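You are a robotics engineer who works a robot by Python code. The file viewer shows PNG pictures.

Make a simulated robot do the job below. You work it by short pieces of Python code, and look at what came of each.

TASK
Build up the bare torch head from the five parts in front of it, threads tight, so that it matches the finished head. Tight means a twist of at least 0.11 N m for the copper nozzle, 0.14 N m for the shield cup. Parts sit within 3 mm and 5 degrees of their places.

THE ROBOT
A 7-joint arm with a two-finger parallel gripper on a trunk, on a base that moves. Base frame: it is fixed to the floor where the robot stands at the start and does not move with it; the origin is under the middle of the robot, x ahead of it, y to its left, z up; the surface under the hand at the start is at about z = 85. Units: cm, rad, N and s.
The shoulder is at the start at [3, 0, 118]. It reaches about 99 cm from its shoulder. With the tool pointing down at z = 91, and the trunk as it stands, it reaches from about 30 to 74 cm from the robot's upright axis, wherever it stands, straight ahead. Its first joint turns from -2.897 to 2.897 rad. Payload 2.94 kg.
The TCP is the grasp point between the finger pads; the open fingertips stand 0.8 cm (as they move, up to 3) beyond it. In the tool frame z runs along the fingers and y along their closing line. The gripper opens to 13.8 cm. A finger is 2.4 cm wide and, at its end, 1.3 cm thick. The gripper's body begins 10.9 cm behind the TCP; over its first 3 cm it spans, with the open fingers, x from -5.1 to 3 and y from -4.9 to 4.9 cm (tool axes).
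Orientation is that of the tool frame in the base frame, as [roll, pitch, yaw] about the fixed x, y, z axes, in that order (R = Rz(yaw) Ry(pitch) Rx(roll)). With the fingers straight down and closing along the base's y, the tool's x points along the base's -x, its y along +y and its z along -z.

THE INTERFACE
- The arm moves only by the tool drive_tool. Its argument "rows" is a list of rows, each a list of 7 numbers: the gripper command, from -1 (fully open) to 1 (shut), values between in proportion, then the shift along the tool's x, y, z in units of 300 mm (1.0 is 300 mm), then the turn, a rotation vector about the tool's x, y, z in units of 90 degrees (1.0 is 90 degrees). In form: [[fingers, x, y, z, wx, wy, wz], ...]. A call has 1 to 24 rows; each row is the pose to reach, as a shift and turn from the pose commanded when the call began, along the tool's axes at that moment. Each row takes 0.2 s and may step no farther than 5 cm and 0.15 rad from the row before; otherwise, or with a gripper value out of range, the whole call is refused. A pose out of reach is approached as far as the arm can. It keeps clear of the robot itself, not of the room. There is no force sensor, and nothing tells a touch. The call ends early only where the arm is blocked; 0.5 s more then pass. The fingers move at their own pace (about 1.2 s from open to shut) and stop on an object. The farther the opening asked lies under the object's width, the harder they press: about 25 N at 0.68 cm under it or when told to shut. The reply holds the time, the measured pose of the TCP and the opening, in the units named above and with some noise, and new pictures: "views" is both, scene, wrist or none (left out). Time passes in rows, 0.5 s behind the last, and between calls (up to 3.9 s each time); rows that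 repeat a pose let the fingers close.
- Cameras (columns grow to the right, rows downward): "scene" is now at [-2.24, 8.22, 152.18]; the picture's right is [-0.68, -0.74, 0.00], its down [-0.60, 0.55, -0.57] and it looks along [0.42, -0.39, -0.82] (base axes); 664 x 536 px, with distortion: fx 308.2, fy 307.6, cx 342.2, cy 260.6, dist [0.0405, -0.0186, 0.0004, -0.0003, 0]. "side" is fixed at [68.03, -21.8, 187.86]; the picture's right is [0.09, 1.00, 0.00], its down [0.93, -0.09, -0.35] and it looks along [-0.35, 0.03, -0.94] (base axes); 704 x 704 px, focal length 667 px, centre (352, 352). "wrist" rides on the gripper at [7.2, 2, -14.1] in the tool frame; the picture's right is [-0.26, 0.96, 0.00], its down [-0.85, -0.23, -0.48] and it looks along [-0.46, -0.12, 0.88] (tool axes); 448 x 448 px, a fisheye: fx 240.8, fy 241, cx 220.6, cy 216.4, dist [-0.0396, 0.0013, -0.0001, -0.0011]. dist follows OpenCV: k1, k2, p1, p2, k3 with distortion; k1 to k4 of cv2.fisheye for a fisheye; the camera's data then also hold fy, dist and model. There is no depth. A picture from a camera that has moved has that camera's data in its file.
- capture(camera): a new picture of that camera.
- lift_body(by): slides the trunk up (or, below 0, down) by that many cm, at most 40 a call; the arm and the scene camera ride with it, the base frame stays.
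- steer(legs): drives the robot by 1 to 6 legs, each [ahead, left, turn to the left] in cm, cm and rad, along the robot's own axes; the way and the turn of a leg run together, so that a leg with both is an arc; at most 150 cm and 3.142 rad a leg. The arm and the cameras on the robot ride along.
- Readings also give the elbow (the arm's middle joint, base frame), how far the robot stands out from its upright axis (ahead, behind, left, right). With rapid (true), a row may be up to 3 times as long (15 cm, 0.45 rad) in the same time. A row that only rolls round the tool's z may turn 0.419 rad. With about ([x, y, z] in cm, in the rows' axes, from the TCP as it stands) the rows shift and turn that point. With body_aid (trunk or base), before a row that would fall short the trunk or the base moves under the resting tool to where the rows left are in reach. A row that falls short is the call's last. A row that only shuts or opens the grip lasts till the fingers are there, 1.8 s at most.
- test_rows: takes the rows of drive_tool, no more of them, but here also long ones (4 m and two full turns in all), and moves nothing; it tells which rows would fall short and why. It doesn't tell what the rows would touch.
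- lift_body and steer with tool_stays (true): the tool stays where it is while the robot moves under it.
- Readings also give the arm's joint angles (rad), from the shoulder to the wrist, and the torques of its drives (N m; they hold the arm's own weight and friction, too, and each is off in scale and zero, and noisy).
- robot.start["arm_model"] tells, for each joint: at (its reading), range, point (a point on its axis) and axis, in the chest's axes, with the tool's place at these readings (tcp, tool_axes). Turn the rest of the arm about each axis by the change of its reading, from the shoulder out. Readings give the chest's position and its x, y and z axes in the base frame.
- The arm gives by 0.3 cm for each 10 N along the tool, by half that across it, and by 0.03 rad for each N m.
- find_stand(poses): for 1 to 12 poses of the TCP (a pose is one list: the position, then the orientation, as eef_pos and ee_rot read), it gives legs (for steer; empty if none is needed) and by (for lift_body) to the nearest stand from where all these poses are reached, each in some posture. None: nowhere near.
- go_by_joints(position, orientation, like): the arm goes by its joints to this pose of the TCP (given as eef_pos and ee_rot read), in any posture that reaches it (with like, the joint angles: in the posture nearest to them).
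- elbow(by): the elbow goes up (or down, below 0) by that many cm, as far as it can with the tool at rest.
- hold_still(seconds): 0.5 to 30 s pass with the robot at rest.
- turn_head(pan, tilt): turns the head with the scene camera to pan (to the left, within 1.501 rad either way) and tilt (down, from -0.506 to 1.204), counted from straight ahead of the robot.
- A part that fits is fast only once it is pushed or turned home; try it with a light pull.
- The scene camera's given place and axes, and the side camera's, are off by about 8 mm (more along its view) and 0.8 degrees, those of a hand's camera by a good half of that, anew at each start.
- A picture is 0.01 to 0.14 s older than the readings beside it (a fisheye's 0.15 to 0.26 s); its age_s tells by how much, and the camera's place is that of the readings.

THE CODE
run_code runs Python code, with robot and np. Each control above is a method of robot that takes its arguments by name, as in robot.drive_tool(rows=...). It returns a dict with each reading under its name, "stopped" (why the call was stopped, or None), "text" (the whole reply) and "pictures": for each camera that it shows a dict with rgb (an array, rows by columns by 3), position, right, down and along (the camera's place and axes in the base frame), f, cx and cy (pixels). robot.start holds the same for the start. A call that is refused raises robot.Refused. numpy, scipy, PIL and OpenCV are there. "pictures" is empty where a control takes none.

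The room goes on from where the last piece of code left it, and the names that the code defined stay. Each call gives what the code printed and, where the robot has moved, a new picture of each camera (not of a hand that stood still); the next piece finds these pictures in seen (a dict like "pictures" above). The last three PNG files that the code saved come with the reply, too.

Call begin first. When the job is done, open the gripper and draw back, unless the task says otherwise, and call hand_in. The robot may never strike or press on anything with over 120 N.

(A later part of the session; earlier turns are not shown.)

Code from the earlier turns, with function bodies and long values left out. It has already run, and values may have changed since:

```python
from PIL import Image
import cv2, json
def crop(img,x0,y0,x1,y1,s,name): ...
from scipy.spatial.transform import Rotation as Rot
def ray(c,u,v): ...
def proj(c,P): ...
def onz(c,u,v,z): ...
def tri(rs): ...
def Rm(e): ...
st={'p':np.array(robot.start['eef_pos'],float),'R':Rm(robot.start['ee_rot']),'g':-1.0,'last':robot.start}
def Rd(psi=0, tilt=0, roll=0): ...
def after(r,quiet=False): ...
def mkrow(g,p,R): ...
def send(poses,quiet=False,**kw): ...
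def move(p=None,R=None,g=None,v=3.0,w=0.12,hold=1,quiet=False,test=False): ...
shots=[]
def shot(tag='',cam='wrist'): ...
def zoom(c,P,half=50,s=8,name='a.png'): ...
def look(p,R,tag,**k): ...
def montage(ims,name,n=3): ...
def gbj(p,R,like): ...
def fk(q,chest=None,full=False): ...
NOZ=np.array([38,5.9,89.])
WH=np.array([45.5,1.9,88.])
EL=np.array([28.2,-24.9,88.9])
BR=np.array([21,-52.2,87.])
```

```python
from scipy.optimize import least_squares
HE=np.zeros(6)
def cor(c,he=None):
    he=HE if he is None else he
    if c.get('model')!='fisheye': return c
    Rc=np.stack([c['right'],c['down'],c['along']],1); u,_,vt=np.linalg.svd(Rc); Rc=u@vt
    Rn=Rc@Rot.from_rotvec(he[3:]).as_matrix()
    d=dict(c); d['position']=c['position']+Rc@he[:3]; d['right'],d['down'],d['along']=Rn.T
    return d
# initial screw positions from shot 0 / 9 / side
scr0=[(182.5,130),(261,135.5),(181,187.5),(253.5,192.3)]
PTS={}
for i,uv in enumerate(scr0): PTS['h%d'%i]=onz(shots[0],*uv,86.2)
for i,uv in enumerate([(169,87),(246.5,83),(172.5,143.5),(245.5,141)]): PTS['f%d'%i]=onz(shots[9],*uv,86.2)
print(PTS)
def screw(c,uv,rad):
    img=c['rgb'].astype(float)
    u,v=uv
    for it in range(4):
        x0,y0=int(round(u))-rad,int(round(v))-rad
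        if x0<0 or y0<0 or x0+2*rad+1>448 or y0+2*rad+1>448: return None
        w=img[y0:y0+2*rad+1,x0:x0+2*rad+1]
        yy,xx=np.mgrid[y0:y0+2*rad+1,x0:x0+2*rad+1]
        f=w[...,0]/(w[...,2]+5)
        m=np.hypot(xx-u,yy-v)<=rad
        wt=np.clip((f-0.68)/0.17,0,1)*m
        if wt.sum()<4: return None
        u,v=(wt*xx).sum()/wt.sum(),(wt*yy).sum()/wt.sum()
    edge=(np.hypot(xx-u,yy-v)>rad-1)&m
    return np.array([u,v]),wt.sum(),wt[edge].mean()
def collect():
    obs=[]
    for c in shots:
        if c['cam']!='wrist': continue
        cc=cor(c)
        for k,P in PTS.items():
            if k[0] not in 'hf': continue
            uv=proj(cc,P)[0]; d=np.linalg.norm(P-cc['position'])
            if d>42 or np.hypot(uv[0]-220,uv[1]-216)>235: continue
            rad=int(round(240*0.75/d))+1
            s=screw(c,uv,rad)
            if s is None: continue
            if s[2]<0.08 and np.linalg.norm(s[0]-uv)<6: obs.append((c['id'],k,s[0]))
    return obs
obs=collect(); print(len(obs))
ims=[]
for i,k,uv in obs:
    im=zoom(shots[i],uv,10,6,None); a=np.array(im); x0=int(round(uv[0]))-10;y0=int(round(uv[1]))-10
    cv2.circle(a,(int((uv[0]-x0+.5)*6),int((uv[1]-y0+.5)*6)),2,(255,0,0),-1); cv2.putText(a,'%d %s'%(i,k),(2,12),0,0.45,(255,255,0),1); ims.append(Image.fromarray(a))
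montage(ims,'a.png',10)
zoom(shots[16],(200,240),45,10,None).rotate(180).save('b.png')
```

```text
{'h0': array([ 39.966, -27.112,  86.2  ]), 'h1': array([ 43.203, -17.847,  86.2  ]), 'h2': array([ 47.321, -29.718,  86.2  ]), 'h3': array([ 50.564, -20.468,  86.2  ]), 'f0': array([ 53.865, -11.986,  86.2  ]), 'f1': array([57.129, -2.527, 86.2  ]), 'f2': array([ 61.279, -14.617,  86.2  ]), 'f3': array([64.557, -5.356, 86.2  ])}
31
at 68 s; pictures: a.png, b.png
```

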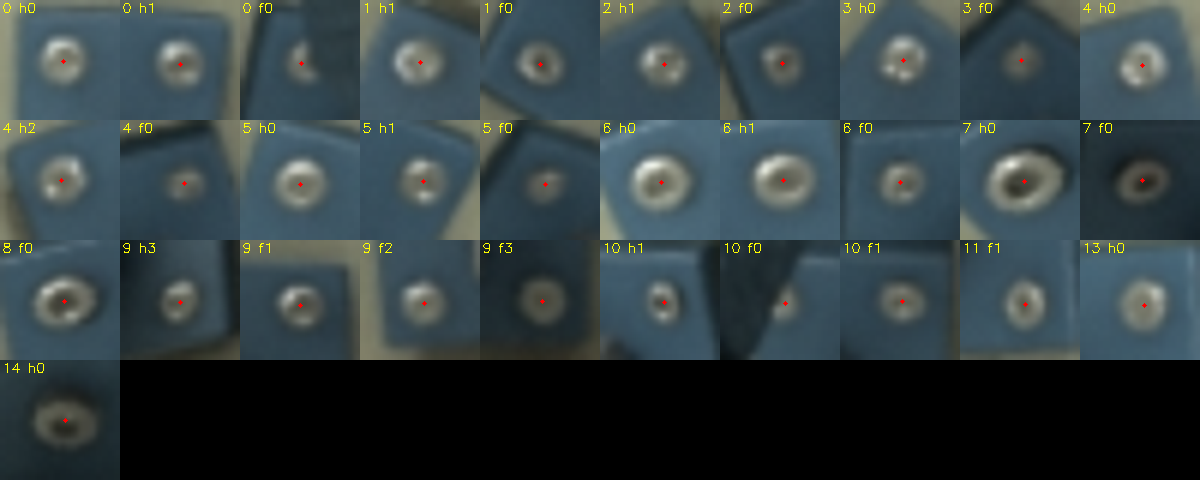

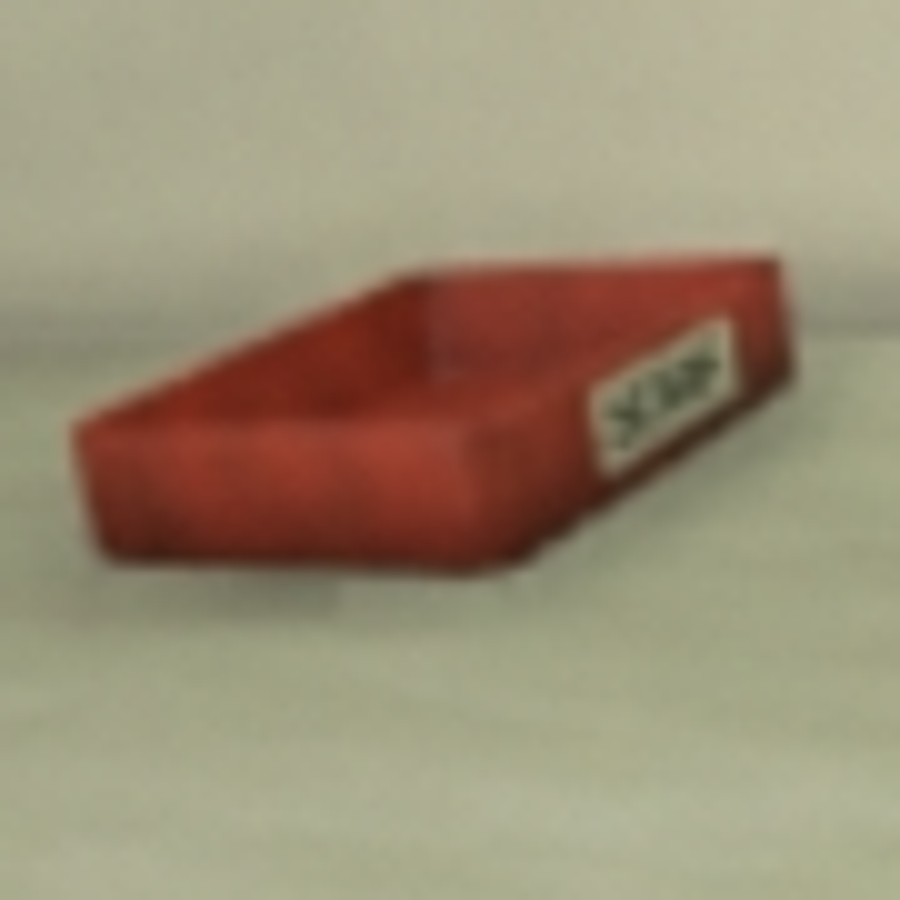

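```python
from scipy import ndimage as ndi
def screw2(c,uv,d):
    rad=int(round(240*1.1/d))+3
    u,v=uv; x0,y0=int(round(u))-rad,int(round(v))-rad
    if x0<0 or y0<0 or x0+2*rad+1>448 or y0+2*rad+1>448: return None
    w=c['rgb'][y0:y0+2*rad+1,x0:x0+2*rad+1].astype(np.float32)
    s=4; w=cv2.resize(w,None,fx=s,fy=s,interpolation=cv2.INTER_CUBIC)
    f=w[...,0]/(w[...,2]+3)
    lab,n=ndi.label(f>0.84)
    best=None
    for i in range(1,n+1):
        m=ndi.binary_fill_holes(lab==i)
        if m[0].any() or m[-1].any() or m[:,0].any() or m[:,-1].any(): continue
        a=m.sum()/s/s; exp=np.pi*(240*0.42/d)**2
        if a<0.35*exp or a>2.2*exp: continue
        cy,cx=ndi.center_of_mass(m); q=np.array([x0+(cx+.5)/s-.5,y0+(cy+.5)/s-.5])
        if best is None or np.linalg.norm(q-uv)<np.linalg.norm(best-uv): best=q
    return best
BAD={(0,'f0'),(10,'f0')}
def collect(tol=7):
    obs=[]
    for c in shots:
        if c['cam']!='wrist': continue
        cc=cor(c)
        for k,P in PTS.items():
            if k[0] not in 'hf' or (c['id'],k) in BAD: continue
            uv=proj(cc,P)[0]; d=np.linalg.norm(P-cc['position'])
            if d>42 or np.hypot(uv[0]-220,uv[1]-216)>235: continue
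            s=screw2(c,uv,d)
            if s is not None and np.linalg.norm(s-uv)<tol: obs.append((c['id'],k,s))
    return obs
def ba(obs):
    global HE
    keys=[k for k in PTS if sum(o[1]==k for o in obs)>=2]
    obs=[o for o in obs if o[1] in keys]
    def res(x):
        cs={i:cor(shots[i],x[:6]) for i in {o[0] for o in obs}}
        r=[proj(cs[i],x[6+3*keys.index(k):9+3*keys.index(k)])[0]-uv for i,k,uv in obs]
        return np.concatenate(r+[x[:3]/1.0*0.3,x[3:6]/0.02*0.3])
    x0=np.concatenate([HE]+[PTS[k] for k in keys])
    s=least_squares(res,x0,loss='soft_l1',f_scale=0.5)
    HE=s.x[:6].copy()
    for j,k in enumerate(keys): PTS[k]=s.x[6+3*j:9+3*j]
    r=s.fun[:-6].reshape(-1,2); print('n',len(obs),'rms',np.sqrt((r**2).mean()),'HE',HE)
    cov=np.linalg.inv(s.jac.T@s.jac)*0.3**2; print('sd',np.sqrt(np.diag(cov))[:9])
    return obs,r
for it in range(3):
    obs=collect(7 if it==0 else 3); obs,r=ba(obs)
for k in PTS: print(k,PTS[k])
for i in sorted({o[0] for o in obs}): print(i,[(o[1],np.round(e,1).tolist()) for o,e in zip(obs,r) if o[0]==i])
```

```text
n 52 rms 0.40695076948003384 HE [ 0.1   -0.016 -0.162 -0.008  0.009  0.009]
sd [0.047 0.067 0.025 0.002 0.001 0.001 0.017 0.019 0.065]
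n 52 rms 0.4069507711603848 HE [ 0.1   -0.016 -0.162 -0.008  0.009  0.009]
sd [0.047 0.067 0.025 0.002 0.001 0.001 0.017 0.019 0.065]
n 52 rms 0.4069507701491474 HE [ 0.1   -0.016 -0.162 -0.008  0.009  0.009]
sd [0.047 0.067 0.025 0.002 0.001 0.001 0.017 0.019 0.065]
h0 [ 40.153 -26.682  86.316]
h1 [ 43.472 -17.444  86.398]
h2 [ 47.511 -29.319  86.396]
h3 [ 50.866 -20.121  86.401]
f0 [ 54.132 -11.481  86.401]
f1 [57.453 -2.3   86.397]
f2 [ 61.477 -14.131  86.532]
f3 [64.557 -5.356 86.2  ]
0 [('h0', [0.4, -0.2]), ('h1', [0.4, 0.1]), ('h2', [0.4, -0.2]), ('h3', [0.4, 0.1])]
1 [('h0', [-0.2, 0.0]), ('h1', [-0.4, 0.1]), ('h2', [-0.3, 0.1]), ('h3', [-0.2, 0.3]), ('f0', [-0.4, -0.0]), ('f1', [-0.3, 0.2]), ('f2', [-0.2, 0.3])]
2 [('h0', [0.1, 0.3]), ('h1', [0.2, 0.2]), ('h2', [0.2, 0.4]), ('h3', [0.2, 0.5]), ('f0', [0.3, 0.2]), ('f1', [0.0, 0.4])]
3 [('h0', [0.4, 0.0]), ('h1', [0.3, 0.0]), ('h2', [0.4, 0.0]), ('h3', [0.3, 0.0]), ('f0', [0.4, -0.3])]
4 [('h0', [-0.1, -0.1]), ('h1', [-0.1, -0.2]), ('h2', [-0.0, -0.1]), ('h3', [-0.1, -0.2]), ('f0', [0.1, -0.6]), ('f2', [0.2, -0.2])]
5 [('h0', [-1.6, 0.5]), ('h1', [-1.5, 0.5]), ('h2', [-1.4, 0.5]), ('f0', [-1.1, 0.2])]
6 [('h0', [-0.3, -0.6]), ('h1', [-0.1, -0.3]), ('h2', [-0.0, -0.3]), ('h3', [-0.1, -0.1]), ('f0', [0.1, -0.2])]
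7 [('h0', [0.0, -0.2]), ('f0', [-0.7, 0.1])]
8 [('f0', [0.2, 0.1]), ('f2', [0.1, 0.6])]
9 [('h1', [-0.0, -0.6]), ('h3', [0.1, -0.3]), ('f0', [0.5, -0.6]), ('f1', [0.5, -0.4]), ('f2', [0.3, -0.3])]
10 [('h1', [0.2, 0.1]), ('f1', [0.0, -0.2])]
11 [('f0', [-0.5, -0.0]), ('f1', [-0.4, -0.1])]
13 [('h0', [-0.7, 0.1])]
14 [('f0', [0.0, 0.3])]
at 68 s; pictures: none, as the robot has not moved
```

```python
def camR(c):
    Rc=np.stack([c['right'],c['down'],c['along']],1); u,_,vt=np.linalg.svd(Rc); return u@vt
ts=[];rs=[]
for c in shots:
    ts.append(c['tR'].T@(c['position']-c['tp'])); rs.append(Rot.from_matrix(c['tR'].T@camR(c)).as_rotvec())
print(np.array(ts)); print(np.array(rs).std(0))
T0=np.median(ts,0); R0c=Rot.from_rotvec(np.median(rs,0)).as_matrix(); print(T0,R0c)
def withpose(c,P,R):
    d=dict(c); d['position']=P+R@T0; d['right'],d['down'],d['along']=(R@R0c).T; return d
orig=list(shots); HE0=HE.copy(); PTS0=dict(PTS)
for al in [0,0.5,1.0]:
    shots[:]=[withpose(c,c['tp']*(1-al)+c['cp']*al,c['tR']@Rot.from_rotvec(al*Rot.from_matrix(c['tR'].T@c['cR']).as_rotvec()).as_matrix()) for c in orig]
    print(al); ba(obs)
shots[:]=orig; HE=HE0; PTS.update(PTS0)
```

```text
[[  7.311   1.896 -14.099]
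 [  7.321   1.981 -14.136]
 [  7.355   1.925 -14.016]
 [  7.215   1.916 -14.201]
 [  7.208   1.889 -14.202]
 [  7.209   2.098 -14.13 ]
 [  7.207   2.113 -14.189]
 [  7.23    2.032 -14.198]
 [  7.426   2.187 -14.243]
 [  7.143   1.966 -14.101]
 [  7.327   1.993 -14.074]
 [  7.259   1.869 -13.912]
 [  7.135   2.047 -14.135]
 [  7.246   1.977 -14.086]
 [  7.248   2.049 -14.035]
 [  7.327   2.144 -14.289]
 [  7.456   2.154 -14.182]]
[0.002 0.001 0.001]
[  7.248   1.993 -14.135] [[-0.262 -0.849 -0.459]
 [ 0.965 -0.231 -0.125]
 [ 0.    -0.476  0.879]]
0
n 52 rms 0.3751850761688539 HE [ 0.079  0.083 -0.099 -0.003  0.007  0.012]
sd [0.056 0.077 0.025 0.002 0.002 0.001 0.016 0.017 0.058]
0.5
n 52 rms 0.2836421068620173 HE [ 0.094  0.176 -0.07  -0.     0.007  0.011]
sd [0.05  0.069 0.024 0.002 0.002 0.001 0.016 0.017 0.06 ]
1.0
n 52 rms 0.30872871237599997 HE [ 0.102  0.239 -0.031  0.002  0.007  0.009]
sd [0.049 0.063 0.024 0.002 0.001 0.001 0.016 0.018 0.063]
at 68 s; pictures: none, as the robot has not moved
```

```python
def blend(c,wa,wb,wc):
    Ra=camR(c)@R0c.T; Pa=c['position']-Ra@T0
    P=wa*Pa+wb*c['tp']+wc*c['cp']
    rv=wa*Rot.from_matrix(c['cR'].T@Ra).as_rotvec()+wb*Rot.from_matrix(c['cR'].T@c['tR']).as_rotvec()
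    return P,c['cR']@Rot.from_rotvec(rv).as_matrix()
for w in [(1,0,0),(.5,.5,0),(.5,0,.5),(.33,.33,.34),(.2,.2,.6),(0,.35,.65)]:
    shots[:]=[withpose(c,*blend(c,*w)) for c in orig]
    print(w); ba(obs)
shots[:]=orig; HE=HE0; PTS.update(PTS0)
for c in orig:
    Pa,Ra=blend(c,1,0,0); print(c['id'],Pa-c['cp'],c['tp']-c['cp'],Rot.from_matrix(Ra@c['cR'].T).as_rotvec()*1000,Rot.from_matrix(c['tR']@c['cR'].T).as_rotvec()*1000)
```

```text
(1, 0, 0)
n 52 rms 0.40695077014915054 HE [ 0.1   -0.016 -0.162 -0.008  0.009  0.009]
sd [0.047 0.067 0.025 0.002 0.001 0.001 0.017 0.019 0.065]
(0.5, 0.5, 0)
n 52 rms 0.25972032695712066 HE [ 0.124  0.073 -0.142 -0.005  0.007  0.01 ]
sd [0.048 0.066 0.023 0.002 0.001 0.001 0.016 0.018 0.059]
(0.5, 0, 0.5)
n 52 rms 0.204118589278784 HE [ 0.103  0.126 -0.092 -0.003  0.008  0.009]
sd [0.043 0.06  0.021 0.002 0.001 0.001 0.015 0.018 0.056]
(0.33, 0.33, 0.34)
n 52 rms 0.20054503968550802 HE [ 0.114  0.133 -0.103 -0.002  0.007  0.01 ]
sd [0.046 0.063 0.022 0.002 0.001 0.001 0.015 0.017 0.056]
(0.2, 0.2, 0.6)
n 52 rms 0.2120007898808442 HE [ 0.104  0.175 -0.073 -0.001  0.007  0.01 ]
sd [0.046 0.062 0.022 0.002 0.001 0.001 0.016 0.017 0.057]
(0, 0.35, 0.65)
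n 52 rms 0.2779655429830442 HE [ 0.099  0.199 -0.06   0.001  0.007  0.01 ]
sd [0.049 0.066 0.024 0.002 0.001 0.001 0.016 0.018 0.061]
0 [-0.169 -0.072 -0.043] [-0.13  0.02 -0.02] [-0.41   1.309  0.843] [-0.594  3.     0.594]
1 [-0.071  0.07   0.029] [-0.06 -0.02  0.04] [ 1.172 -3.081  0.893] [-0.717 -0.915  1.408]
2 [-0.158  0.041 -0.089] [-0.08  0.02  0.02] [ 0.719 -2.088 -2.475] [-0.748  1.725 -1.592]
3 [-0.028 -0.071  0.046] [-0.09  0.01 -0.01] [-2.125  0.584 -1.24 ] [-0.489 -0.335  0.593]
4 [ 0.042 -0.008  0.063] [-0.08  0.01  0.  ] [-1.922  0.238  1.368] [-0.718  0.914  1.592]
5 [-0.094  0.138 -0.018] [-0.08  0.   -0.01] [4.842 2.805 4.74 ] [4.121 1.278 3.167]
6 [0.027 0.002 0.011] [-0.03 -0.1  -0.08] [ 3.602 -0.926  1.323] [3.605 0.979 2.127]
7 [-0.071  0.087  0.109] [-0.05  0.04  0.05] [-1.616  0.351  0.994] [-0.912  0.384  1.16 ]
8 [-0.077 -0.024  0.031] [ 0.1  -0.25  0.08] [ 1.544 -0.302 -0.827] [ 1.797 -0.184 -1.733]
9 [-0.021 -0.017 -0.068] [-0.13  0.03 -0.04] [-3.191  1.776  0.569] [-2.38   2.248  0.41 ]
10 [-0.062 -0.048 -0.129] [ 0.03 -0.06 -0.06] [1.673 2.851 0.187] [0.592 2.    0.592]
11 [ 0.051  0.017 -0.045] [-0.07  0.01  0.17] [0.172 0.569 3.325] [-1.001  0.591  2.796]
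12 [-0.126  0.094 -0.014] [-0.1   0.02 -0.11] [-0.374 -2.427  1.179] [-0.996 -1.714  2.849]
13 [-0.161  0.077 -0.037] [-0.17  0.11  0.03] [-1.334  6.373 -0.84 ] [ 1.001  5.593 -0.201]
14 [-0.047  0.047 -0.149] [ 0.   -0.02 -0.06] [-1.487  1.347  0.292] [0.    1.051 0.993]
15 [-0.063  0.008  0.064] [ 0.04 -0.11 -0.1 ] [ 0.235 -1.086  4.793] [0.566 0.176 4.593]
16 [-0.05  -0.002  0.057] [ 0.2  -0.07  0.18] [-4.561 -2.345  1.394] [-3.105 -2.844 -0.222]
at 68 s; pictures: none, as the robot has not moved
```

```python
def fixshot(c):
    P,R=blend(c,.33,.33,.34); d=withpose(c,P,R); d['P']=P; d['R']=R; d['raw']={k:c[k] for k in ('position','right','down','along')}; return d
shots[:]=[fixshot(c) for c in orig]
obs=collect(3); obs,r=ba(obs)
for k in PTS: print(k,PTS[k])
print('centre',np.mean([PTS['h%d'%i] for i in range(4)],0))
_shot=shot
def shot(tag='',cam='wrist'):
    c=_shot(tag,cam)
    if cam=='wrist': shots[-1]=fixshot(c)
    return shots[-1]
TH=np.linspace(0,2*np.pi,72,endpoint=False)
def circ(cx,cy,z,r,th=TH): return np.stack([cx+r*np.cos(th),cy+r*np.sin(th),np.full(len(th),z)],1)
def overlay(c,P,curves,half=40,s=10,name=None,rot=False):
    cc=cor(c); uv=proj(cc,P)[0]; x0=int(round(uv[0]))-half;y0=int(round(uv[1]))-half
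    a=np.array(zoom(c,uv,half,s,None))
    for C in curves:
        for u,v in proj(cc,C): cv2.circle(a,(int((u-x0+.5)*s),int((v-y0+.5)*s)),1,(0,255,255),-1)
    cv2.putText(a,str(c.get('id')),(3,14),0,0.5,(255,255,0),1)
    im=Image.fromarray(a)
    if name: im.save(name)
    return im
def T(*a): 
    return tri([ray(cor(shots[i]),u,v) for i,u,v in a])
def Z(x0,y0,s,u,v): return (x0+u/s-.5,y0+v/s-.5)
print('bore',T((0,*Z(172,130,8,383,424)),(7,*Z(134,57,9,522,668))))
print('noz tip',T((10,*Z(189,48,10,426,452)),(12,*Z(212,61,10,373,712))))
print('white',T((10,*Z(169,135,10,410,398)),(12,*Z(73,53,10,305,475))))
print('el tip',T((13,*Z(173,84,10,277,447)),(14,*Z(138,63,10,260,733))))
print('el collar',T((13,*Z(173,84,10,300,412)),(14,*Z(138,63,10,233,432))))
print('br',T((15,*Z(171,90,10,308,405)),(16,*Z(149,27,10,255,415))))
print('cup',T((9,*Z(153,156,10,408,433)),(8,*Z(146,38,9,255,815))))
print('fin cup',T((9,*Z(162,74,10,405,473)),(8,*Z(146,38,9,480,655))))
print('fin tip',T((9,*Z(162,74,10,396,484)),(8,*Z(146,38,9,485,692))))
```

```text
n 53 rms 0.2048600052626545 HE [ 0.111  0.119 -0.09  -0.003  0.007  0.01 ]
sd [0.045 0.062 0.021 0.002 0.001 0.001 0.015 0.014 0.047]
h0 [ 40.145 -26.692  86.418]
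h1 [ 43.46  -17.487  86.442]
h2 [ 47.458 -29.33   86.457]
h3 [ 50.816 -20.161  86.408]
f0 [ 54.114 -11.559  86.422]
f1 [57.437 -2.346 86.436]
f2 [ 61.446 -14.197  86.496]
f3 [64.557 -5.356 86.2  ]
centre [ 45.47  -23.417  86.431]
bore (array([ 45.478, -23.411,  94.311]), [0.012421646454474685, 0.012421646454484786])
noz tip (array([38.661,  6.228, 89.27 ]), [0.042755718066434044, 0.04275571806643962])
white (array([46.188,  2.082, 86.562]), [0.029100502858028097, 0.029100502858024357])
el tip (array([ 29.028, -24.836,  89.945]), [0.0023930136096995307, 0.0023930136096968905])
el collar (array([ 28.948, -24.898,  87.909]), [0.022653653814540226, 0.02265365381453842])
br (array([ 21.216, -52.885,  86.171]), [0.02506163086252918, 0.0250616308625358])
cup (array([ 68.769, -13.866,  89.973]), [0.008443639767450328, 0.008443639767450543])
fin cup (array([59.456, -8.254, 97.338]), [0.007056056273025689, 0.007056056273029014])
fin tip (array([59.495, -8.306, 97.699]), [0.012550734211113109, 0.012550734211110495])
at 68 s; pictures: none, as the robot has not moved
```

```python
def sil_pts(cc,cx,cy,spec):
    """spec: list of ('c',z,r,arc) arc in full/near/far ; ('s',z0,r0,z1,r1) side lines. returns pts,normals"""
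    out=[];nr=[]
    az=np.arctan2(cc['position'][1]-cy,cc['position'][0]-cx); D=np.hypot(cc['position'][1]-cy,cc['position'][0]-cx)
    for s in spec:
        if s[0]=='c':
            _,z,r,arc=s
            if arc=='full': th=az+np.linspace(0,2*np.pi,36,endpoint=False)
            elif arc=='near': th=az+np.linspace(-1.15,1.15,16)
            elif arc=='far': th=az+np.pi+np.linspace(-1.3,1.3,16)
            elif arc=='sides': th=az+np.concatenate([np.linspace(1.6,2.0,5),-np.linspace(1.6,2.0,5)])
            else: th=az+np.asarray(arc)
            a=proj(cc,circ(cx,cy,z,r,th)); b=proj(cc,circ(cx,cy,z,r,th+0.01))
        else:
            _,z0,r0,z1,r1=s
            k=(r1-r0)/(z1-z0); rc=r0+k*(cc['position'][2]-z0)
            dl=np.arccos(np.clip(rc/D,-1,1)); A=[];B=[]
            for sg in (1,-1):
                for t in np.linspace(0.15,0.85,6):
                    A.append(circ(cx,cy,z0+t*(z1-z0),r0+t*(r1-r0),np.array([az+sg*dl]))[0]); B.append(circ(cx,cy,z0+(t+.01)*(z1-z0),r0+(t+.01)*(r1-r0),np.array([az+sg*dl]))[0])
            a=proj(cc,np.array(A)); b=proj(cc,np.array(B))
        t=b-a; t/=np.linalg.norm(t,axis=1)[:,None]+1e-12
        out.append(a); nr.append(np.stack([-t[:,1],t[:,0]],1))
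    return np.concatenate(out),np.concatenate(nr)
def edge_search(img,pts,nr,rng):
    ts=np.arange(-rng-0.5,rng+0.51,0.1)
    tg=np.stack([-nr[:,1],nr[:,0]],1); acc=0
    for o in (-0.7,0,0.7):
        X=pts[:,None,:]+ts[None,:,None]*nr[:,None,:]+o*tg[:,None,:]
        acc=acc+np.stack([ndi.map_coordinates(img[...,ch],[X[...,1],X[...,0]],order=3,prefilter=False,mode='nearest') for ch in range(3)],-1)/3
    g=np.linalg.norm(acc[:,10:]-acc[:,:-10],axis=2); tt=ts[5:-5]
    j=g.argmax(1); ok=(j>0)&(j<len(tt)-1)
    return pts+tt[j][:,None]*nr, np.where(ok,g[np.arange(len(j)),j],0)
def prep(c):
    if '_f' not in c: c['_f']=np.stack([ndi.spline_filter(c['rgb'][...,i].astype(float)) for i in range(3)],-1)
    return c['_f']
def fit(model,x0,ids,free=None,rngs=(3,2,1.5,1.2),gmin=5,show=None,half=40,s=6,verbose=True):
    x=dict(x0); free=list(x0) if free is None else free
    cs={i:cor(shots[i]) for i in ids}
    for rng in rngs:
        tg={}
        for i in ids:
            pts,nr=sil_pts(cs[i],x['x'],x['y'],model(x,i))
            q,g=edge_search(prep(shots[i]),pts,nr,rng); tg[i]=(q,nr,np.where(g>gmin,np.clip(g/20,0,1),0))
        def res(v):
            y=dict(x); y.update(zip(free,v)); o=[]
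            for i in ids:
                pts,_=sil_pts(cs[i],y['x'],y['y'],model(y,i)); q,nr,w=tg[i]; o.append(((pts-q)*nr).sum(1)*w)
            return np.concatenate(o+[(v-np.array([x[k] for k in free]))*0.3])
        sol=least_squares(res,np.array([x[k] for k in free]),loss='cauchy',f_scale=0.3)
        x.update(zip(free,sol.x))
    if verbose: print({k:round(float(v),3) for k,v in x.items()},'rms',round(float(np.sqrt((sol.fun**2).mean())),2))
    if show:
        ims=[]
        for i in ids:
            pts,_=sil_pts(cs[i],x['x'],x['y'],model(x,i)); uv=(pts.max(0)+pts.min(0))/2
            x0_=int(round(uv[0]))-half;y0_=int(round(uv[1]))-half; a=np.array(zoom(shots[i],uv,half,s,None))
            for u,v in pts: cv2.circle(a,(int((u-x0_+.5)*s),int((v-y0_+.5)*s)),1,(0,255,255),-1)
            cv2.putText(a,str(i),(3,14),0,0.5,(255,255,0),1); ims.append(Image.fromarray(a))
        montage(ims,show,3)
    return x
def mhead(x,i):
    s=[('c',x['zt'],x['rb'],'full'),('c',x['zk'],x['r2'],'near'),('c',x['zs'],x['r2'],'sides'),('s',x['zk']-2.5,x['r3'],x['zk'],x['r3'])]
    if i in(6,7): s+=[('c',x['zt']-0.05,x['r1'],'far'),('s',x['zk'],x['r2'],x['zs'],x['r2'])]
    if i==7: s+=[('c',x['zs'],x['r1'],'near'),('s',x['zs'],x['r1'],x['zt'],x['r1'])]
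    if i<5: s+=[('c',x['zs'],x['r2'],'far')]
    return s
gh=fit(mhead,dict(x=45.47,y=-23.41,zt=94.31,rb=0.42,r1=1.0,zs=93.3,r2=1.65,zk=92.2,r3=1.95),[0,2,4,5,6,7],show='a.png')
def mnoz(x,i):
    s=[('c',x['z1'],x['r'],'full')] if i==10 else [('c',x['z0'],x['r'],'near'),('s',x['z0'],x['r'],x['z1'],x['r'])]
    if i==12: s+=[('s',x['z1'],x['r'],x['z2'],x['r2']),('c',x['z2'],x['r2'],'far')]
    return s+[('c',x['z2'],x['rh'],'full')]
gn=fit(mnoz,dict(x=38.66,y=6.23,z0=85,z1=87.4,r=1.3,z2=89.27,r2=0.42,rh=0.12),[10,11,12],show='b.png')
def mwh(x,i):
    return [('c',x['z1'],x['r'],'full'),('c',x['z1'],x['rh'],'full')]+([('c',x['z0'],x['r'],'near'),('s',x['z0'],x['r'],x['z1'],x['r'])] if i==12 else [])
gw=fit(mwh,dict(x=46.19,y=2.08,z0=85,z1=86.56,r=0.95,rh=0.26),[10,11,12],show='c.png',half=30,s=8)
```

```text
{'x': 45.453, 'y': -23.385, 'zt': 94.273, 'rb': 0.414, 'r1': 1.07, 'zs': 93.457, 'r2': 1.648, 'zk': 92.498, 'r3': 1.993} rms 0.39
{'x': 38.607, 'y': 6.204, 'z0': 84.98, 'z1': 87.527, 'r': 1.317, 'z2': 89.225, 'r2': 0.493, 'rh': -0.0} rms 0.45
{'x': 46.157, 'y': 2.084, 'z0': 84.952, 'z1': 86.565, 'r': 0.942, 'rh': 0.251} rms 0.43
at 68 s; pictures: a.png, b.png, c.png
```

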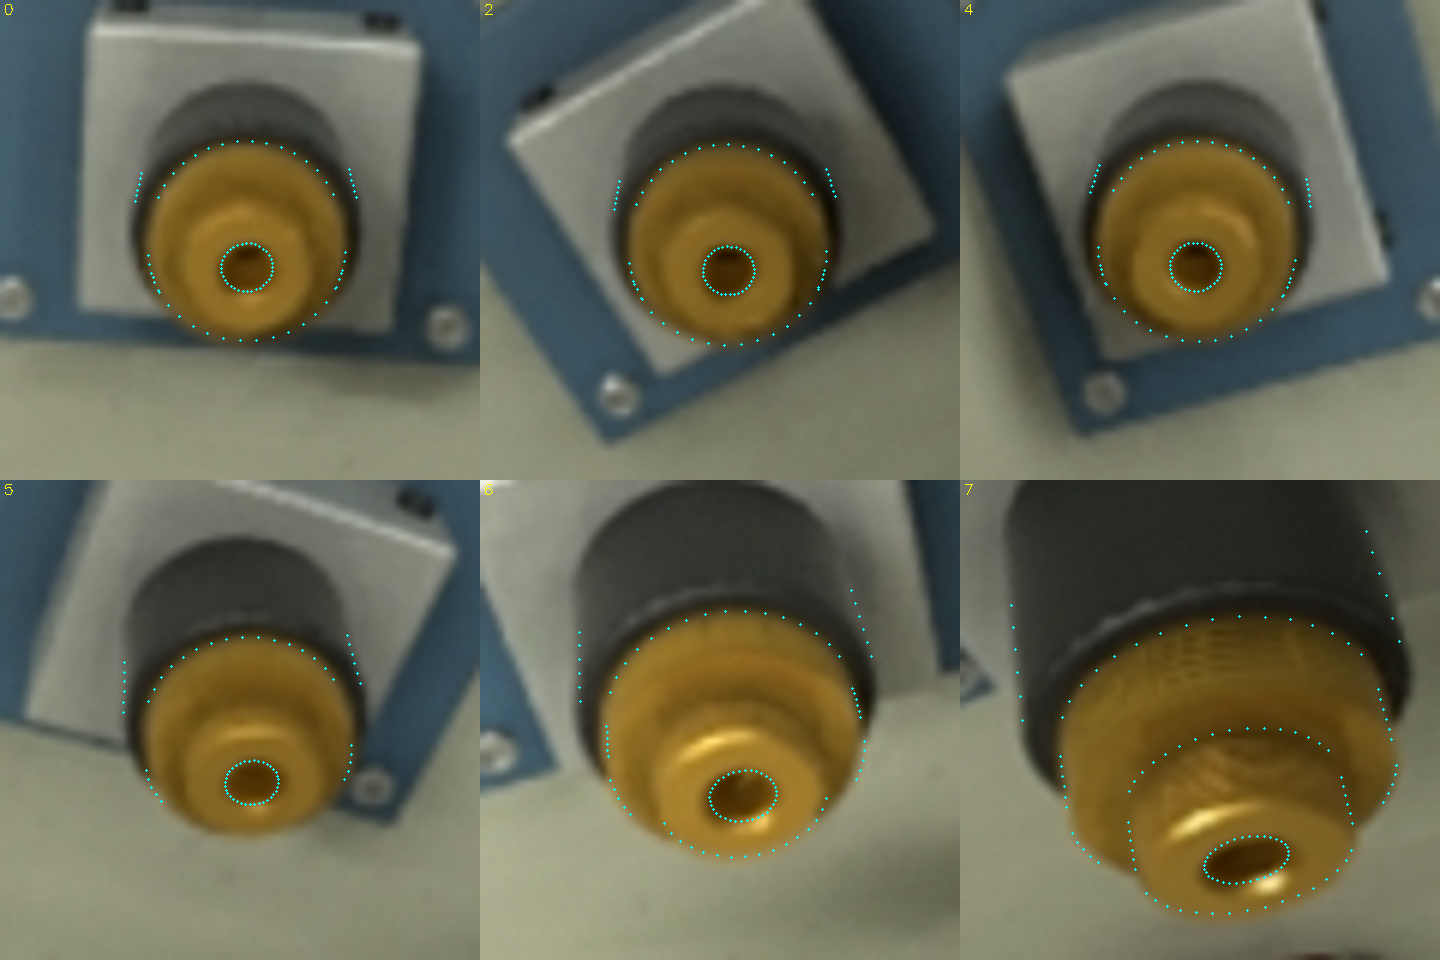

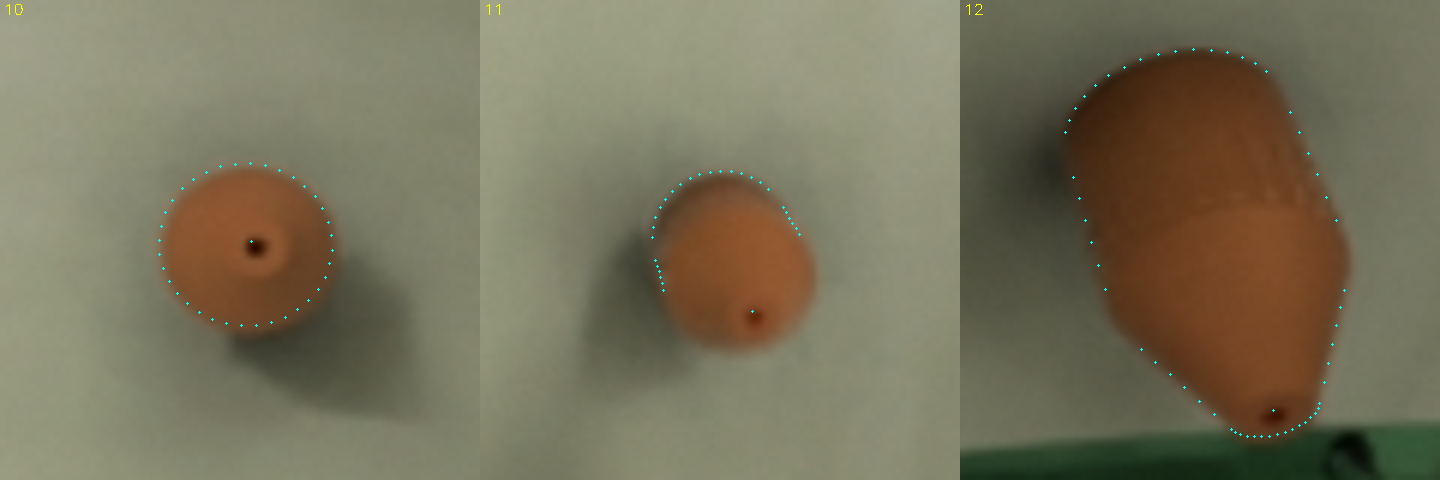

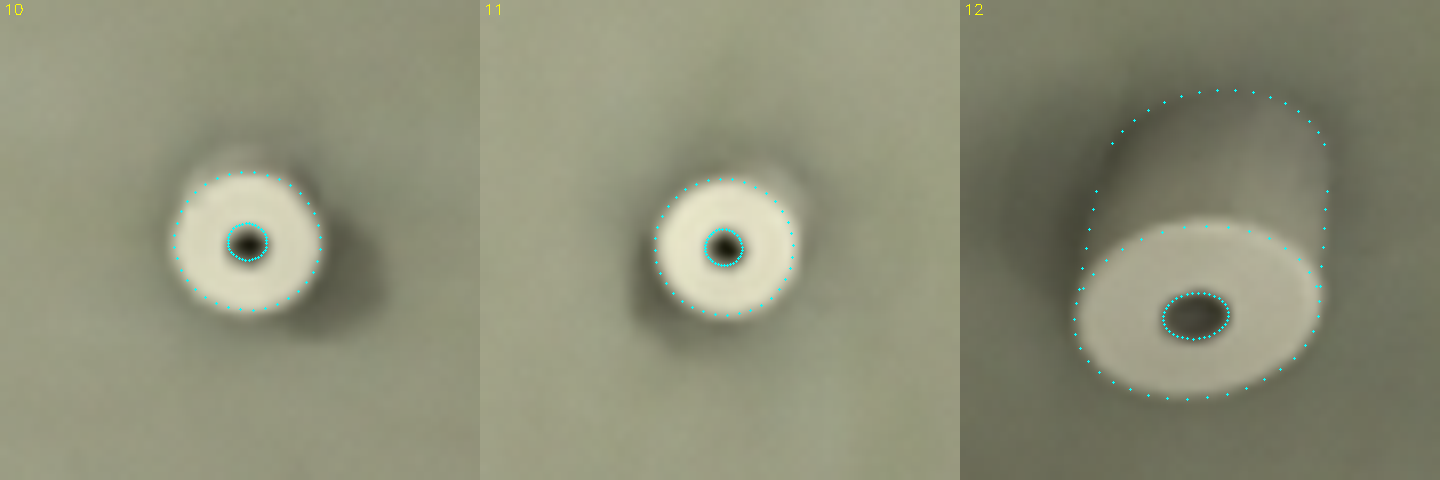

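```python
def fit(model,x0,ids,free=None,rngs=(3,2.5,2,1.5,1.2),gmin=4,show=None,half=40,s=6,verbose=True,offw=1.2,cams=None):
    x=dict(x0); free=list(x0) if free is None else free; nf=len(free)
    cs={i:cor(shots[i]) for i in ids} if cams is None else cams
    off=np.zeros((len(ids),2))
    for rng in rngs:
        tg={}
        for j,i in enumerate(ids):
            pts,nr=sil_pts(cs[i],x['x'],x['y'],model(x,i))
            q,g=edge_search(prep(shots[i]),pts+off[j],nr,rng); tg[i]=(q,nr,np.where(g>gmin,np.clip(g/15,0,1),0))
        def res(v):
            y=dict(x); y.update(zip(free,v[:nf])); o=[]; of=v[nf:].reshape(-1,2)
            for j,i in enumerate(ids):
                pts,_=sil_pts(cs[i],y['x'],y['y'],model(y,i)); q,nr,w=tg[i]; e=((pts+of[j]-q)*nr).sum(1)*w
                o.append(np.sign(e)*np.sqrt(2*0.4**2*(np.sqrt(1+(e/0.4)**2)-1)))
            return np.concatenate(o+[(v[:nf]-np.array([x[k] for k in free]))*0.5,v[nf:]*offw])
        sol=least_squares(res,np.concatenate([[x[k] for k in free],off.ravel()]))
        x.update(zip(free,sol.x[:nf])); off=sol.x[nf:].reshape(-1,2)
    if verbose: print({k:round(float(v),3) for k,v in x.items()},'rms',round(float(np.sqrt((sol.fun**2).mean())),2),'off',np.round(off,1).tolist())
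    if show:
        ims=[]
        for j,i in enumerate(ids):
            pts,_=sil_pts(cs[i],x['x'],x['y'],model(x,i)); pts=pts+off[j]; uv=(pts.max(0)+pts.min(0))/2
            x0_=int(round(uv[0]))-half;y0_=int(round(uv[1]))-half; a=np.array(zoom(shots[i],uv,half,s,None))
            for u,v in pts: cv2.circle(a,(int((u-x0_+.5)*s),int((v-y0_+.5)*s)),1,(0,255,255),-1)
            cv2.putText(a,str(i),(3,14),0,0.5,(255,255,0),1); ims.append(Image.fromarray(a))
        if isinstance(show,list): show+=ims
        else: montage(ims,show,3)
    return x
gh=fit(mhead,gh,[0,1,2,3,4,5,6,7])
A=[Image.new('RGB',(480,480))]
def mnoz(x,i):
    s=[('c',x['z1'],x['r'],'full')] if i==10 else [('c',x['z0'],x['r'],'near'),('s',x['z0'],x['r'],x['z1'],x['r'])]
    if i==12: s+=[('s',x['z1'],x['r'],x['z2'],x['r2']),('c',x['z2'],x['r2'],'far')]
    return s+[('c',x['z2'],0.14,'full')]
gn=fit(mnoz,dict(x=38.66,y=6.23,z0=85,z1=87.4,r=1.35,z2=89.27,r2=0.45),[10,11,12],show=A)
gw=fit(mwh,gw,[10,11,12],show=A,half=30,s=8)
montage(A[1:],'a.png'); A=A[:1]
def mel(x,i):
    if i==13: return [('c',x['z1']-0.1,x['r'],'full')]
    return [('c',x['z0'],x['r'],'near'),('s',x['z0'],x['r'],x['z1'],x['r']),('c',x['z1']-0.05,x['r'],np.r_[np.linspace(1.7,2.4,6),-np.linspace(1.7,2.4,6)]),('s',x['z1']+.5,x['rp'],x['z2'],x['rp']),('s',x['z2'],x['rp'],x['z3'],0.03)]
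ge=fit(mel,dict(x=28.96,y=-24.88,z0=87.1,z1=87.9,r=0.57,rp=0.2,z2=89.4,z3=89.95),[13,14],show=A)
def mbr(x,i):
    return [('c',x['z1'],x['r'],'full' if i==15 else 'far'),('c',x['z1'],x['rh'],'full')]+([('c',x['z0'],x['r'],'near'),('c',x['z0'],x['rh'],np.pi+np.linspace(-.8,.8,10))] if i==16 else [])
gb=fit(mbr,dict(x=21.2,y=-52.88,z0=85,z1=86.17,r=1.65,rh=1.4),[15,16],show=A)
montage(A[1:],'b.png',2); A=A[:1]
def mcup(x,i):
    s=[('c',x['z2'],x['rh'],'full'),('c',x['z2'],x['r2'],'far')]
    if i==9: s+=[('c',x['z0'],x['r'],'near'),('s',x['z0'],x['r'],x['z1'],x['r']),('s',x['z1'],x['r'],x['z2'],x['r2'])]
    if i==7: s=[('c',x['z0'],x['r'],'near'),('s',x['z0'],x['r'],x['z1'],x['r']),('s',x['z1'],x['r'],x['z2'],x['r2']),('c',x['z2'],x['r2'],'far')]
    return s
gc=fit(mcup,dict(x=68.77,y=-13.87,z0=85,z1=88,r=2.0,z2=89.97,r2=1.3,rh=1.0),[7,8,9],show=A)
def mfin(x,i):
    s=[('c',x['z2'],x['rh'],'full')]
    if i==9: s+=[('c',x['z1'],x['r'],'full')]
    if i==7: s=[]
    if i in(7,8): s+=[('c',x['z0'],x['r'],'near'),('s',x['z0'],x['r'],x['z1'],x['r']),('s',x['z1'],x['r'],x['z2'],x['r2']),('c',x['z2'],x['r2'],'far')]
    return s
gf=fit(mfin,dict(x=59.46,y=-8.25,z0=92.4,z1=95.5,r=2.0,z2=97.34,r2=1.3,rh=1.0),[7,8,9],show=A)
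montage(A[1:],'c.png',3)
```

```text
{'x': 45.446, 'y': -23.388, 'zt': 94.291, 'rb': 0.425, 'r1': 1.07, 'zs': 93.47, 'r2': 1.661, 'zk': 92.528, 'r3': 1.987} rms 0.3 off [[-0.0, 0.4], [0.4, -0.0], [-0.1, 0.0], [-0.3, 0.1], [-0.1, -0.2], [0.5, -0.1], [-0.6, -0.1], [0.4, -0.1]]
{'x': 38.637, 'y': 6.261, 'z0': 84.96, 'z1': 87.45, 'r': 1.348, 'z2': 89.272, 'r2': 0.453} rms 0.2 off [[-0.1, 0.8], [0.4, 0.3], [0.3, -0.1]]
{'x': 46.16, 'y': 2.087, 'z0': 84.966, 'z1': 86.54, 'r': 0.947, 'rh': 0.228} rms 0.28 off [[-0.1, 0.5], [0.3, 0.2], [0.0, -0.1]]
Traceback (most recent call last):
  File "code20", line 42, in <module>
    ge=fit(mel,dict(x=28.96,y=-24.88,z0=87.1,z1=87.9,r=0.57,rp=0.2,z2=89.4,z3=89.95),[13,14],show=A)
  File "code20", line 9, in fit
    pts,nr=sil_pts(cs[i],x['x'],x['y'],model(x,i))
           ~~~~~~~^^^^^^^^^^^^^^^^^^^^^^^^^^^^^^^^
  File "code19", line 9, in sil_pts
    if arc=='full': th=az+np.linspace(0,2*np.pi,36,endpoint=False)
       ^^^^^^^^^^^
ValueError: The truth value of an array with more than one element is ambiguous. Use a.any() or a.all()
at 68 s; pictures: a.png
```

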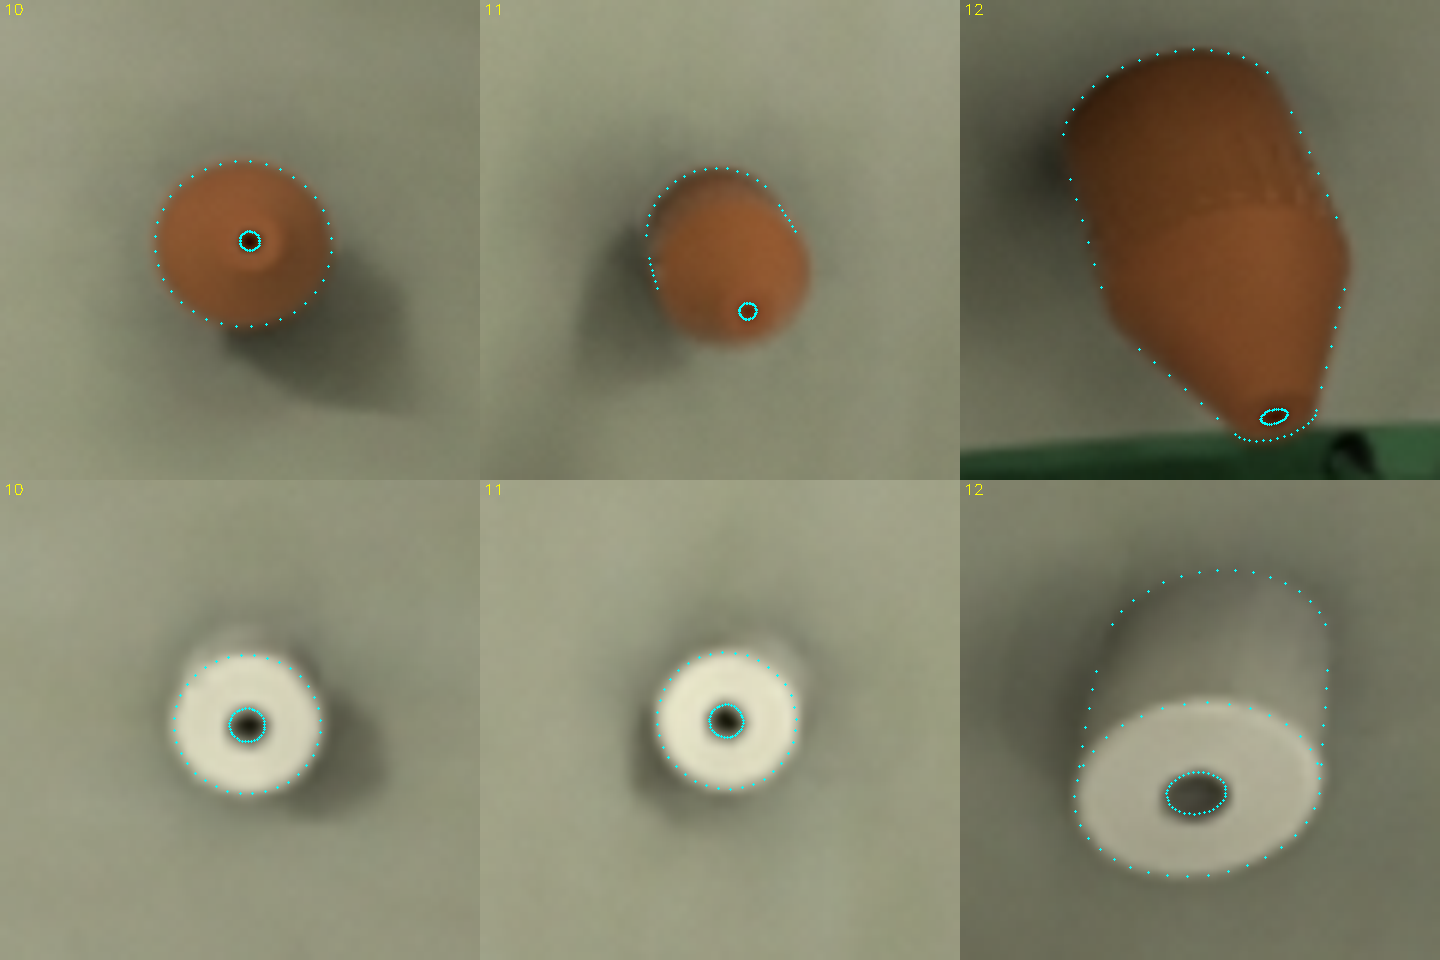

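```python
_sil=sil_pts
def sil_pts(cc,cx,cy,spec):
    return _sil(cc,cx,cy,[(s[0],s[1],s[2],list(s[3])) if s[0]=='c' and isinstance(s[3],np.ndarray) else s for s in spec])
A=[Image.new('RGB',(480,480))]
ge=fit(mel,dict(x=28.96,y=-24.88,z0=87.1,z1=87.9,r=0.57,rp=0.2,z2=89.4,z3=89.95),[13,14],show=A)
def mbr(x,i):
    return [('c',x['z1'],x['r'],'full' if i==15 else 'far'),('c',x['z1'],x['rh'],'full')]+([('c',x['z0'],x['r'],'near'),('c',x['z0'],x['rh'],np.pi+np.linspace(-.8,.8,10))] if i==16 else [])
gb=fit(mbr,dict(x=21.2,y=-52.88,z0=85,z1=86.17,r=1.65,rh=1.4),[15,16],show=A)
montage(A[1:],'b.png',2); A=A[:1]
def mcup(x,i):
    s=[('c',x['z2'],x['rh'],'full'),('c',x['z2'],x['r2'],'far')]
    if i==9: s+=[('c',x['z0'],x['r'],'near'),('s',x['z0'],x['r'],x['z1'],x['r']),('s',x['z1'],x['r'],x['z2'],x['r2'])]
    if i==7: s=[('c',x['z0'],x['r'],'near'),('s',x['z0'],x['r'],x['z1'],x['r']),('s',x['z1'],x['r'],x['z2'],x['r2']),('c',x['z2'],x['r2'],'far')]
    return s
gc=fit(mcup,dict(x=68.77,y=-13.87,z0=85,z1=88,r=2.0,z2=89.97,r2=1.3,rh=1.0),[7,8,9],show=A)
def mfin(x,i):
    s=[('c',x['z2'],x['rh'],'full')]
    if i==9: s+=[('c',x['z1'],x['r'],'full')]
    if i==7: s=[]
    if i in(7,8): s+=[('c',x['z0'],x['r'],'near'),('s',x['z0'],x['r'],x['z1'],x['r']),('s',x['z1'],x['r'],x['z2'],x['r2']),('c',x['z2'],x['r2'],'far')]
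    return s
gf=fit(mfin,dict(x=59.46,y=-8.25,z0=92.4,z1=95.5,r=2.0,z2=97.34,r2=1.3,rh=1.0),[7,8,9],show=A)
montage(A[1:],'c.png',3)
```

```text
{'x': 29.028, 'y': -24.835, 'z0': 86.932, 'z1': 87.96, 'r': 0.558, 'rp': 0.225, 'z2': 89.441, 'z3': 89.944} rms 0.28 off [[-0.5, 0.1], [0.2, -0.1]]
{'x': 21.248, 'y': -52.896, 'z0': 84.574, 'z1': 86.204, 'r': 1.408, 'rh': 1.407} rms 0.18 off [[0.1, 0.1], [-0.0, -0.0]]
{'x': 68.83, 'y': -13.897, 'z0': 85.063, 'z1': 88.708, 'r': 2.047, 'z2': 89.945, 'r2': 0.945, 'rh': 0.943} rms 0.16 off [[0.2, -0.2], [0.0, -0.0], [-0.1, 0.1]]
{'x': 59.453, 'y': -8.257, 'z0': 92.445, 'z1': 95.87, 'r': 2.032, 'z2': 97.373, 'r2': 0.971, 'rh': 0.975} rms 0.23 off [[0.5, -0.0], [-0.2, 0.2], [0.1, 0.1]]
at 68 s; pictures: b.png, c.png
```

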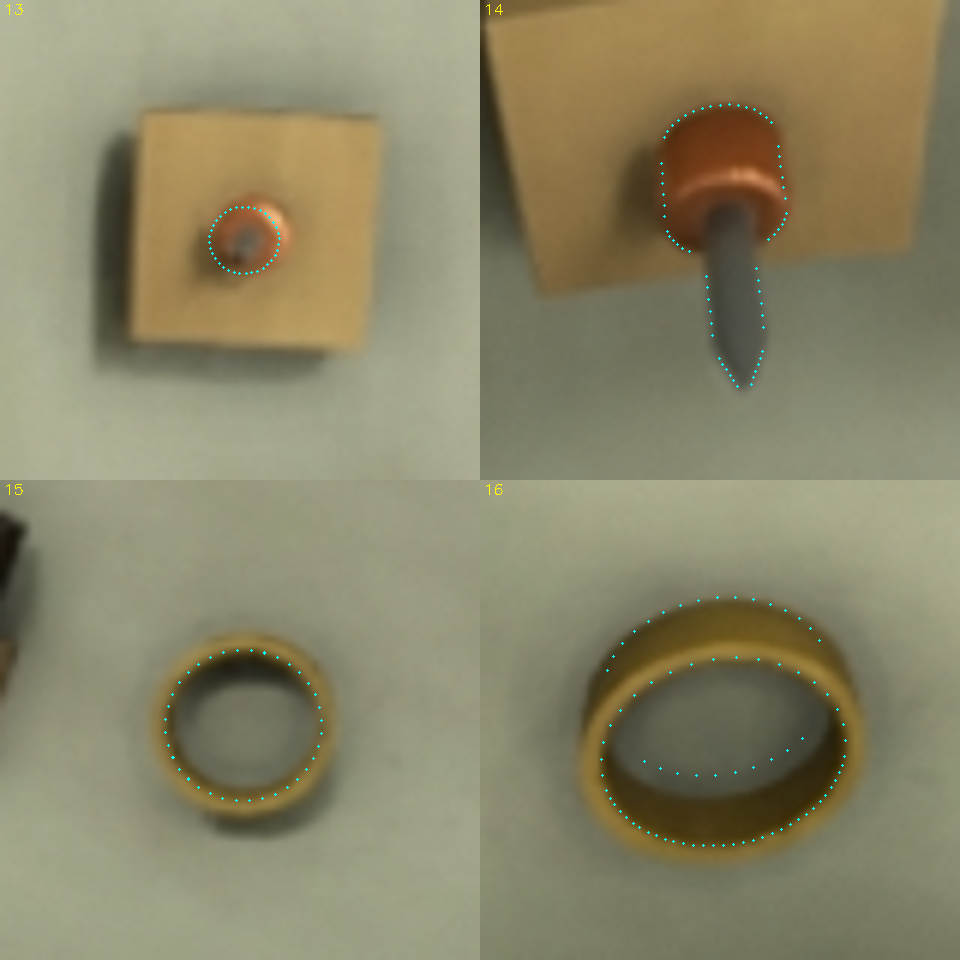

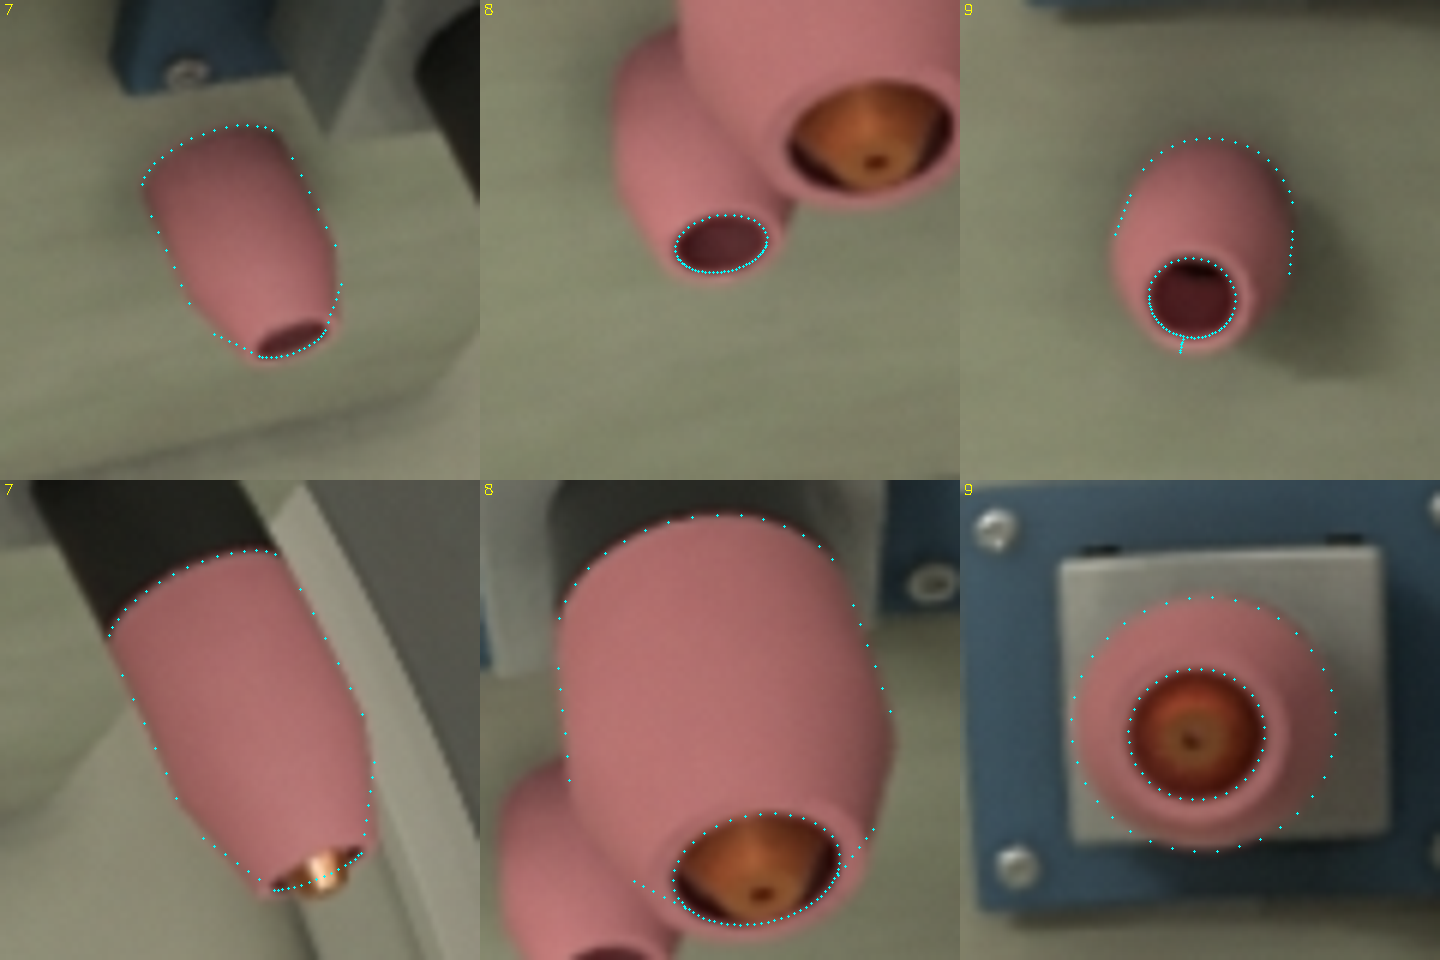

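```python
move([28,-48,102])
move([36,-38,102],Rd(0))
def grip(g,n=3,quiet=False):
    return send([(g,st['p'].copy(),st['R'])]*n,quiet)
fs=[]
for g in [0,0.4,0.6,0.8,1.0]:
    grip(g,4); r=robot.hold_still(seconds=0.5); after(r,True); c=shot('fing'); c['w']=r['gripper_width']; fs.append(c)
montage([zoom(c,(220,225),80,3,None) for c in fs],'a.png')
zoom(fs[-1],(220,225),50,9,'b.png')
```

```text
t 69.2 pos [ 27.98 -48.01 102.04] err [-0.02 -0.01  0.04] rerr [ 0.001 -0.001 -0.   ] w 13.78 q [ 1.847  0.906  0.686  1.45   0.223  1.133 -1.939]
t 71.5 pos [ 36.05 -37.94 101.97] err [ 0.05  0.06 -0.03] rerr [ 0.001 -0.001 -0.002] w 13.78 q [ 1.063  0.522  0.271  1.721 -0.169  0.922 -0.721]
t 73.0 pos [ 36.08 -37.95 101.96] err [ 0.08  0.05 -0.04] rerr [ 0.001 -0.001 -0.002] w 6.94 q [ 1.061  0.522  0.271  1.721 -0.169  0.922 -0.721]
t 74.9 pos [ 36.08 -37.95 101.96] err [ 0.08  0.05 -0.04] rerr [ 0.001 -0.001 -0.002] w 4.13 q [ 1.061  0.522  0.271  1.721 -0.169  0.922 -0.721]
t 76.6 pos [ 36.08 -37.95 101.96] err [ 0.08  0.05 -0.04] rerr [ 0.001 -0.001 -0.002] w 2.72 q [ 1.061  0.522  0.271  1.721 -0.169  0.922 -0.721]
t 78.3 pos [ 36.08 -37.95 101.96] err [ 0.08  0.05 -0.04] rerr [ 0.001 -0.001 -0.002] w 1.32 q [ 1.061  0.522  0.271  1.721 -0.169  0.922 -0.721]
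t 80.0 pos [ 36.08 -37.95 101.96] err [ 0.08  0.05 -0.04] rerr [ 0.001 -0.001 -0.002] w 0.03 q [ 1.061  0.522  0.271  1.721 -0.169  0.922 -0.721]
b.png shot 21 origin 170 175 scale 9
at 81 s; pictures: scene, wrist, side, a.png, b.png
```

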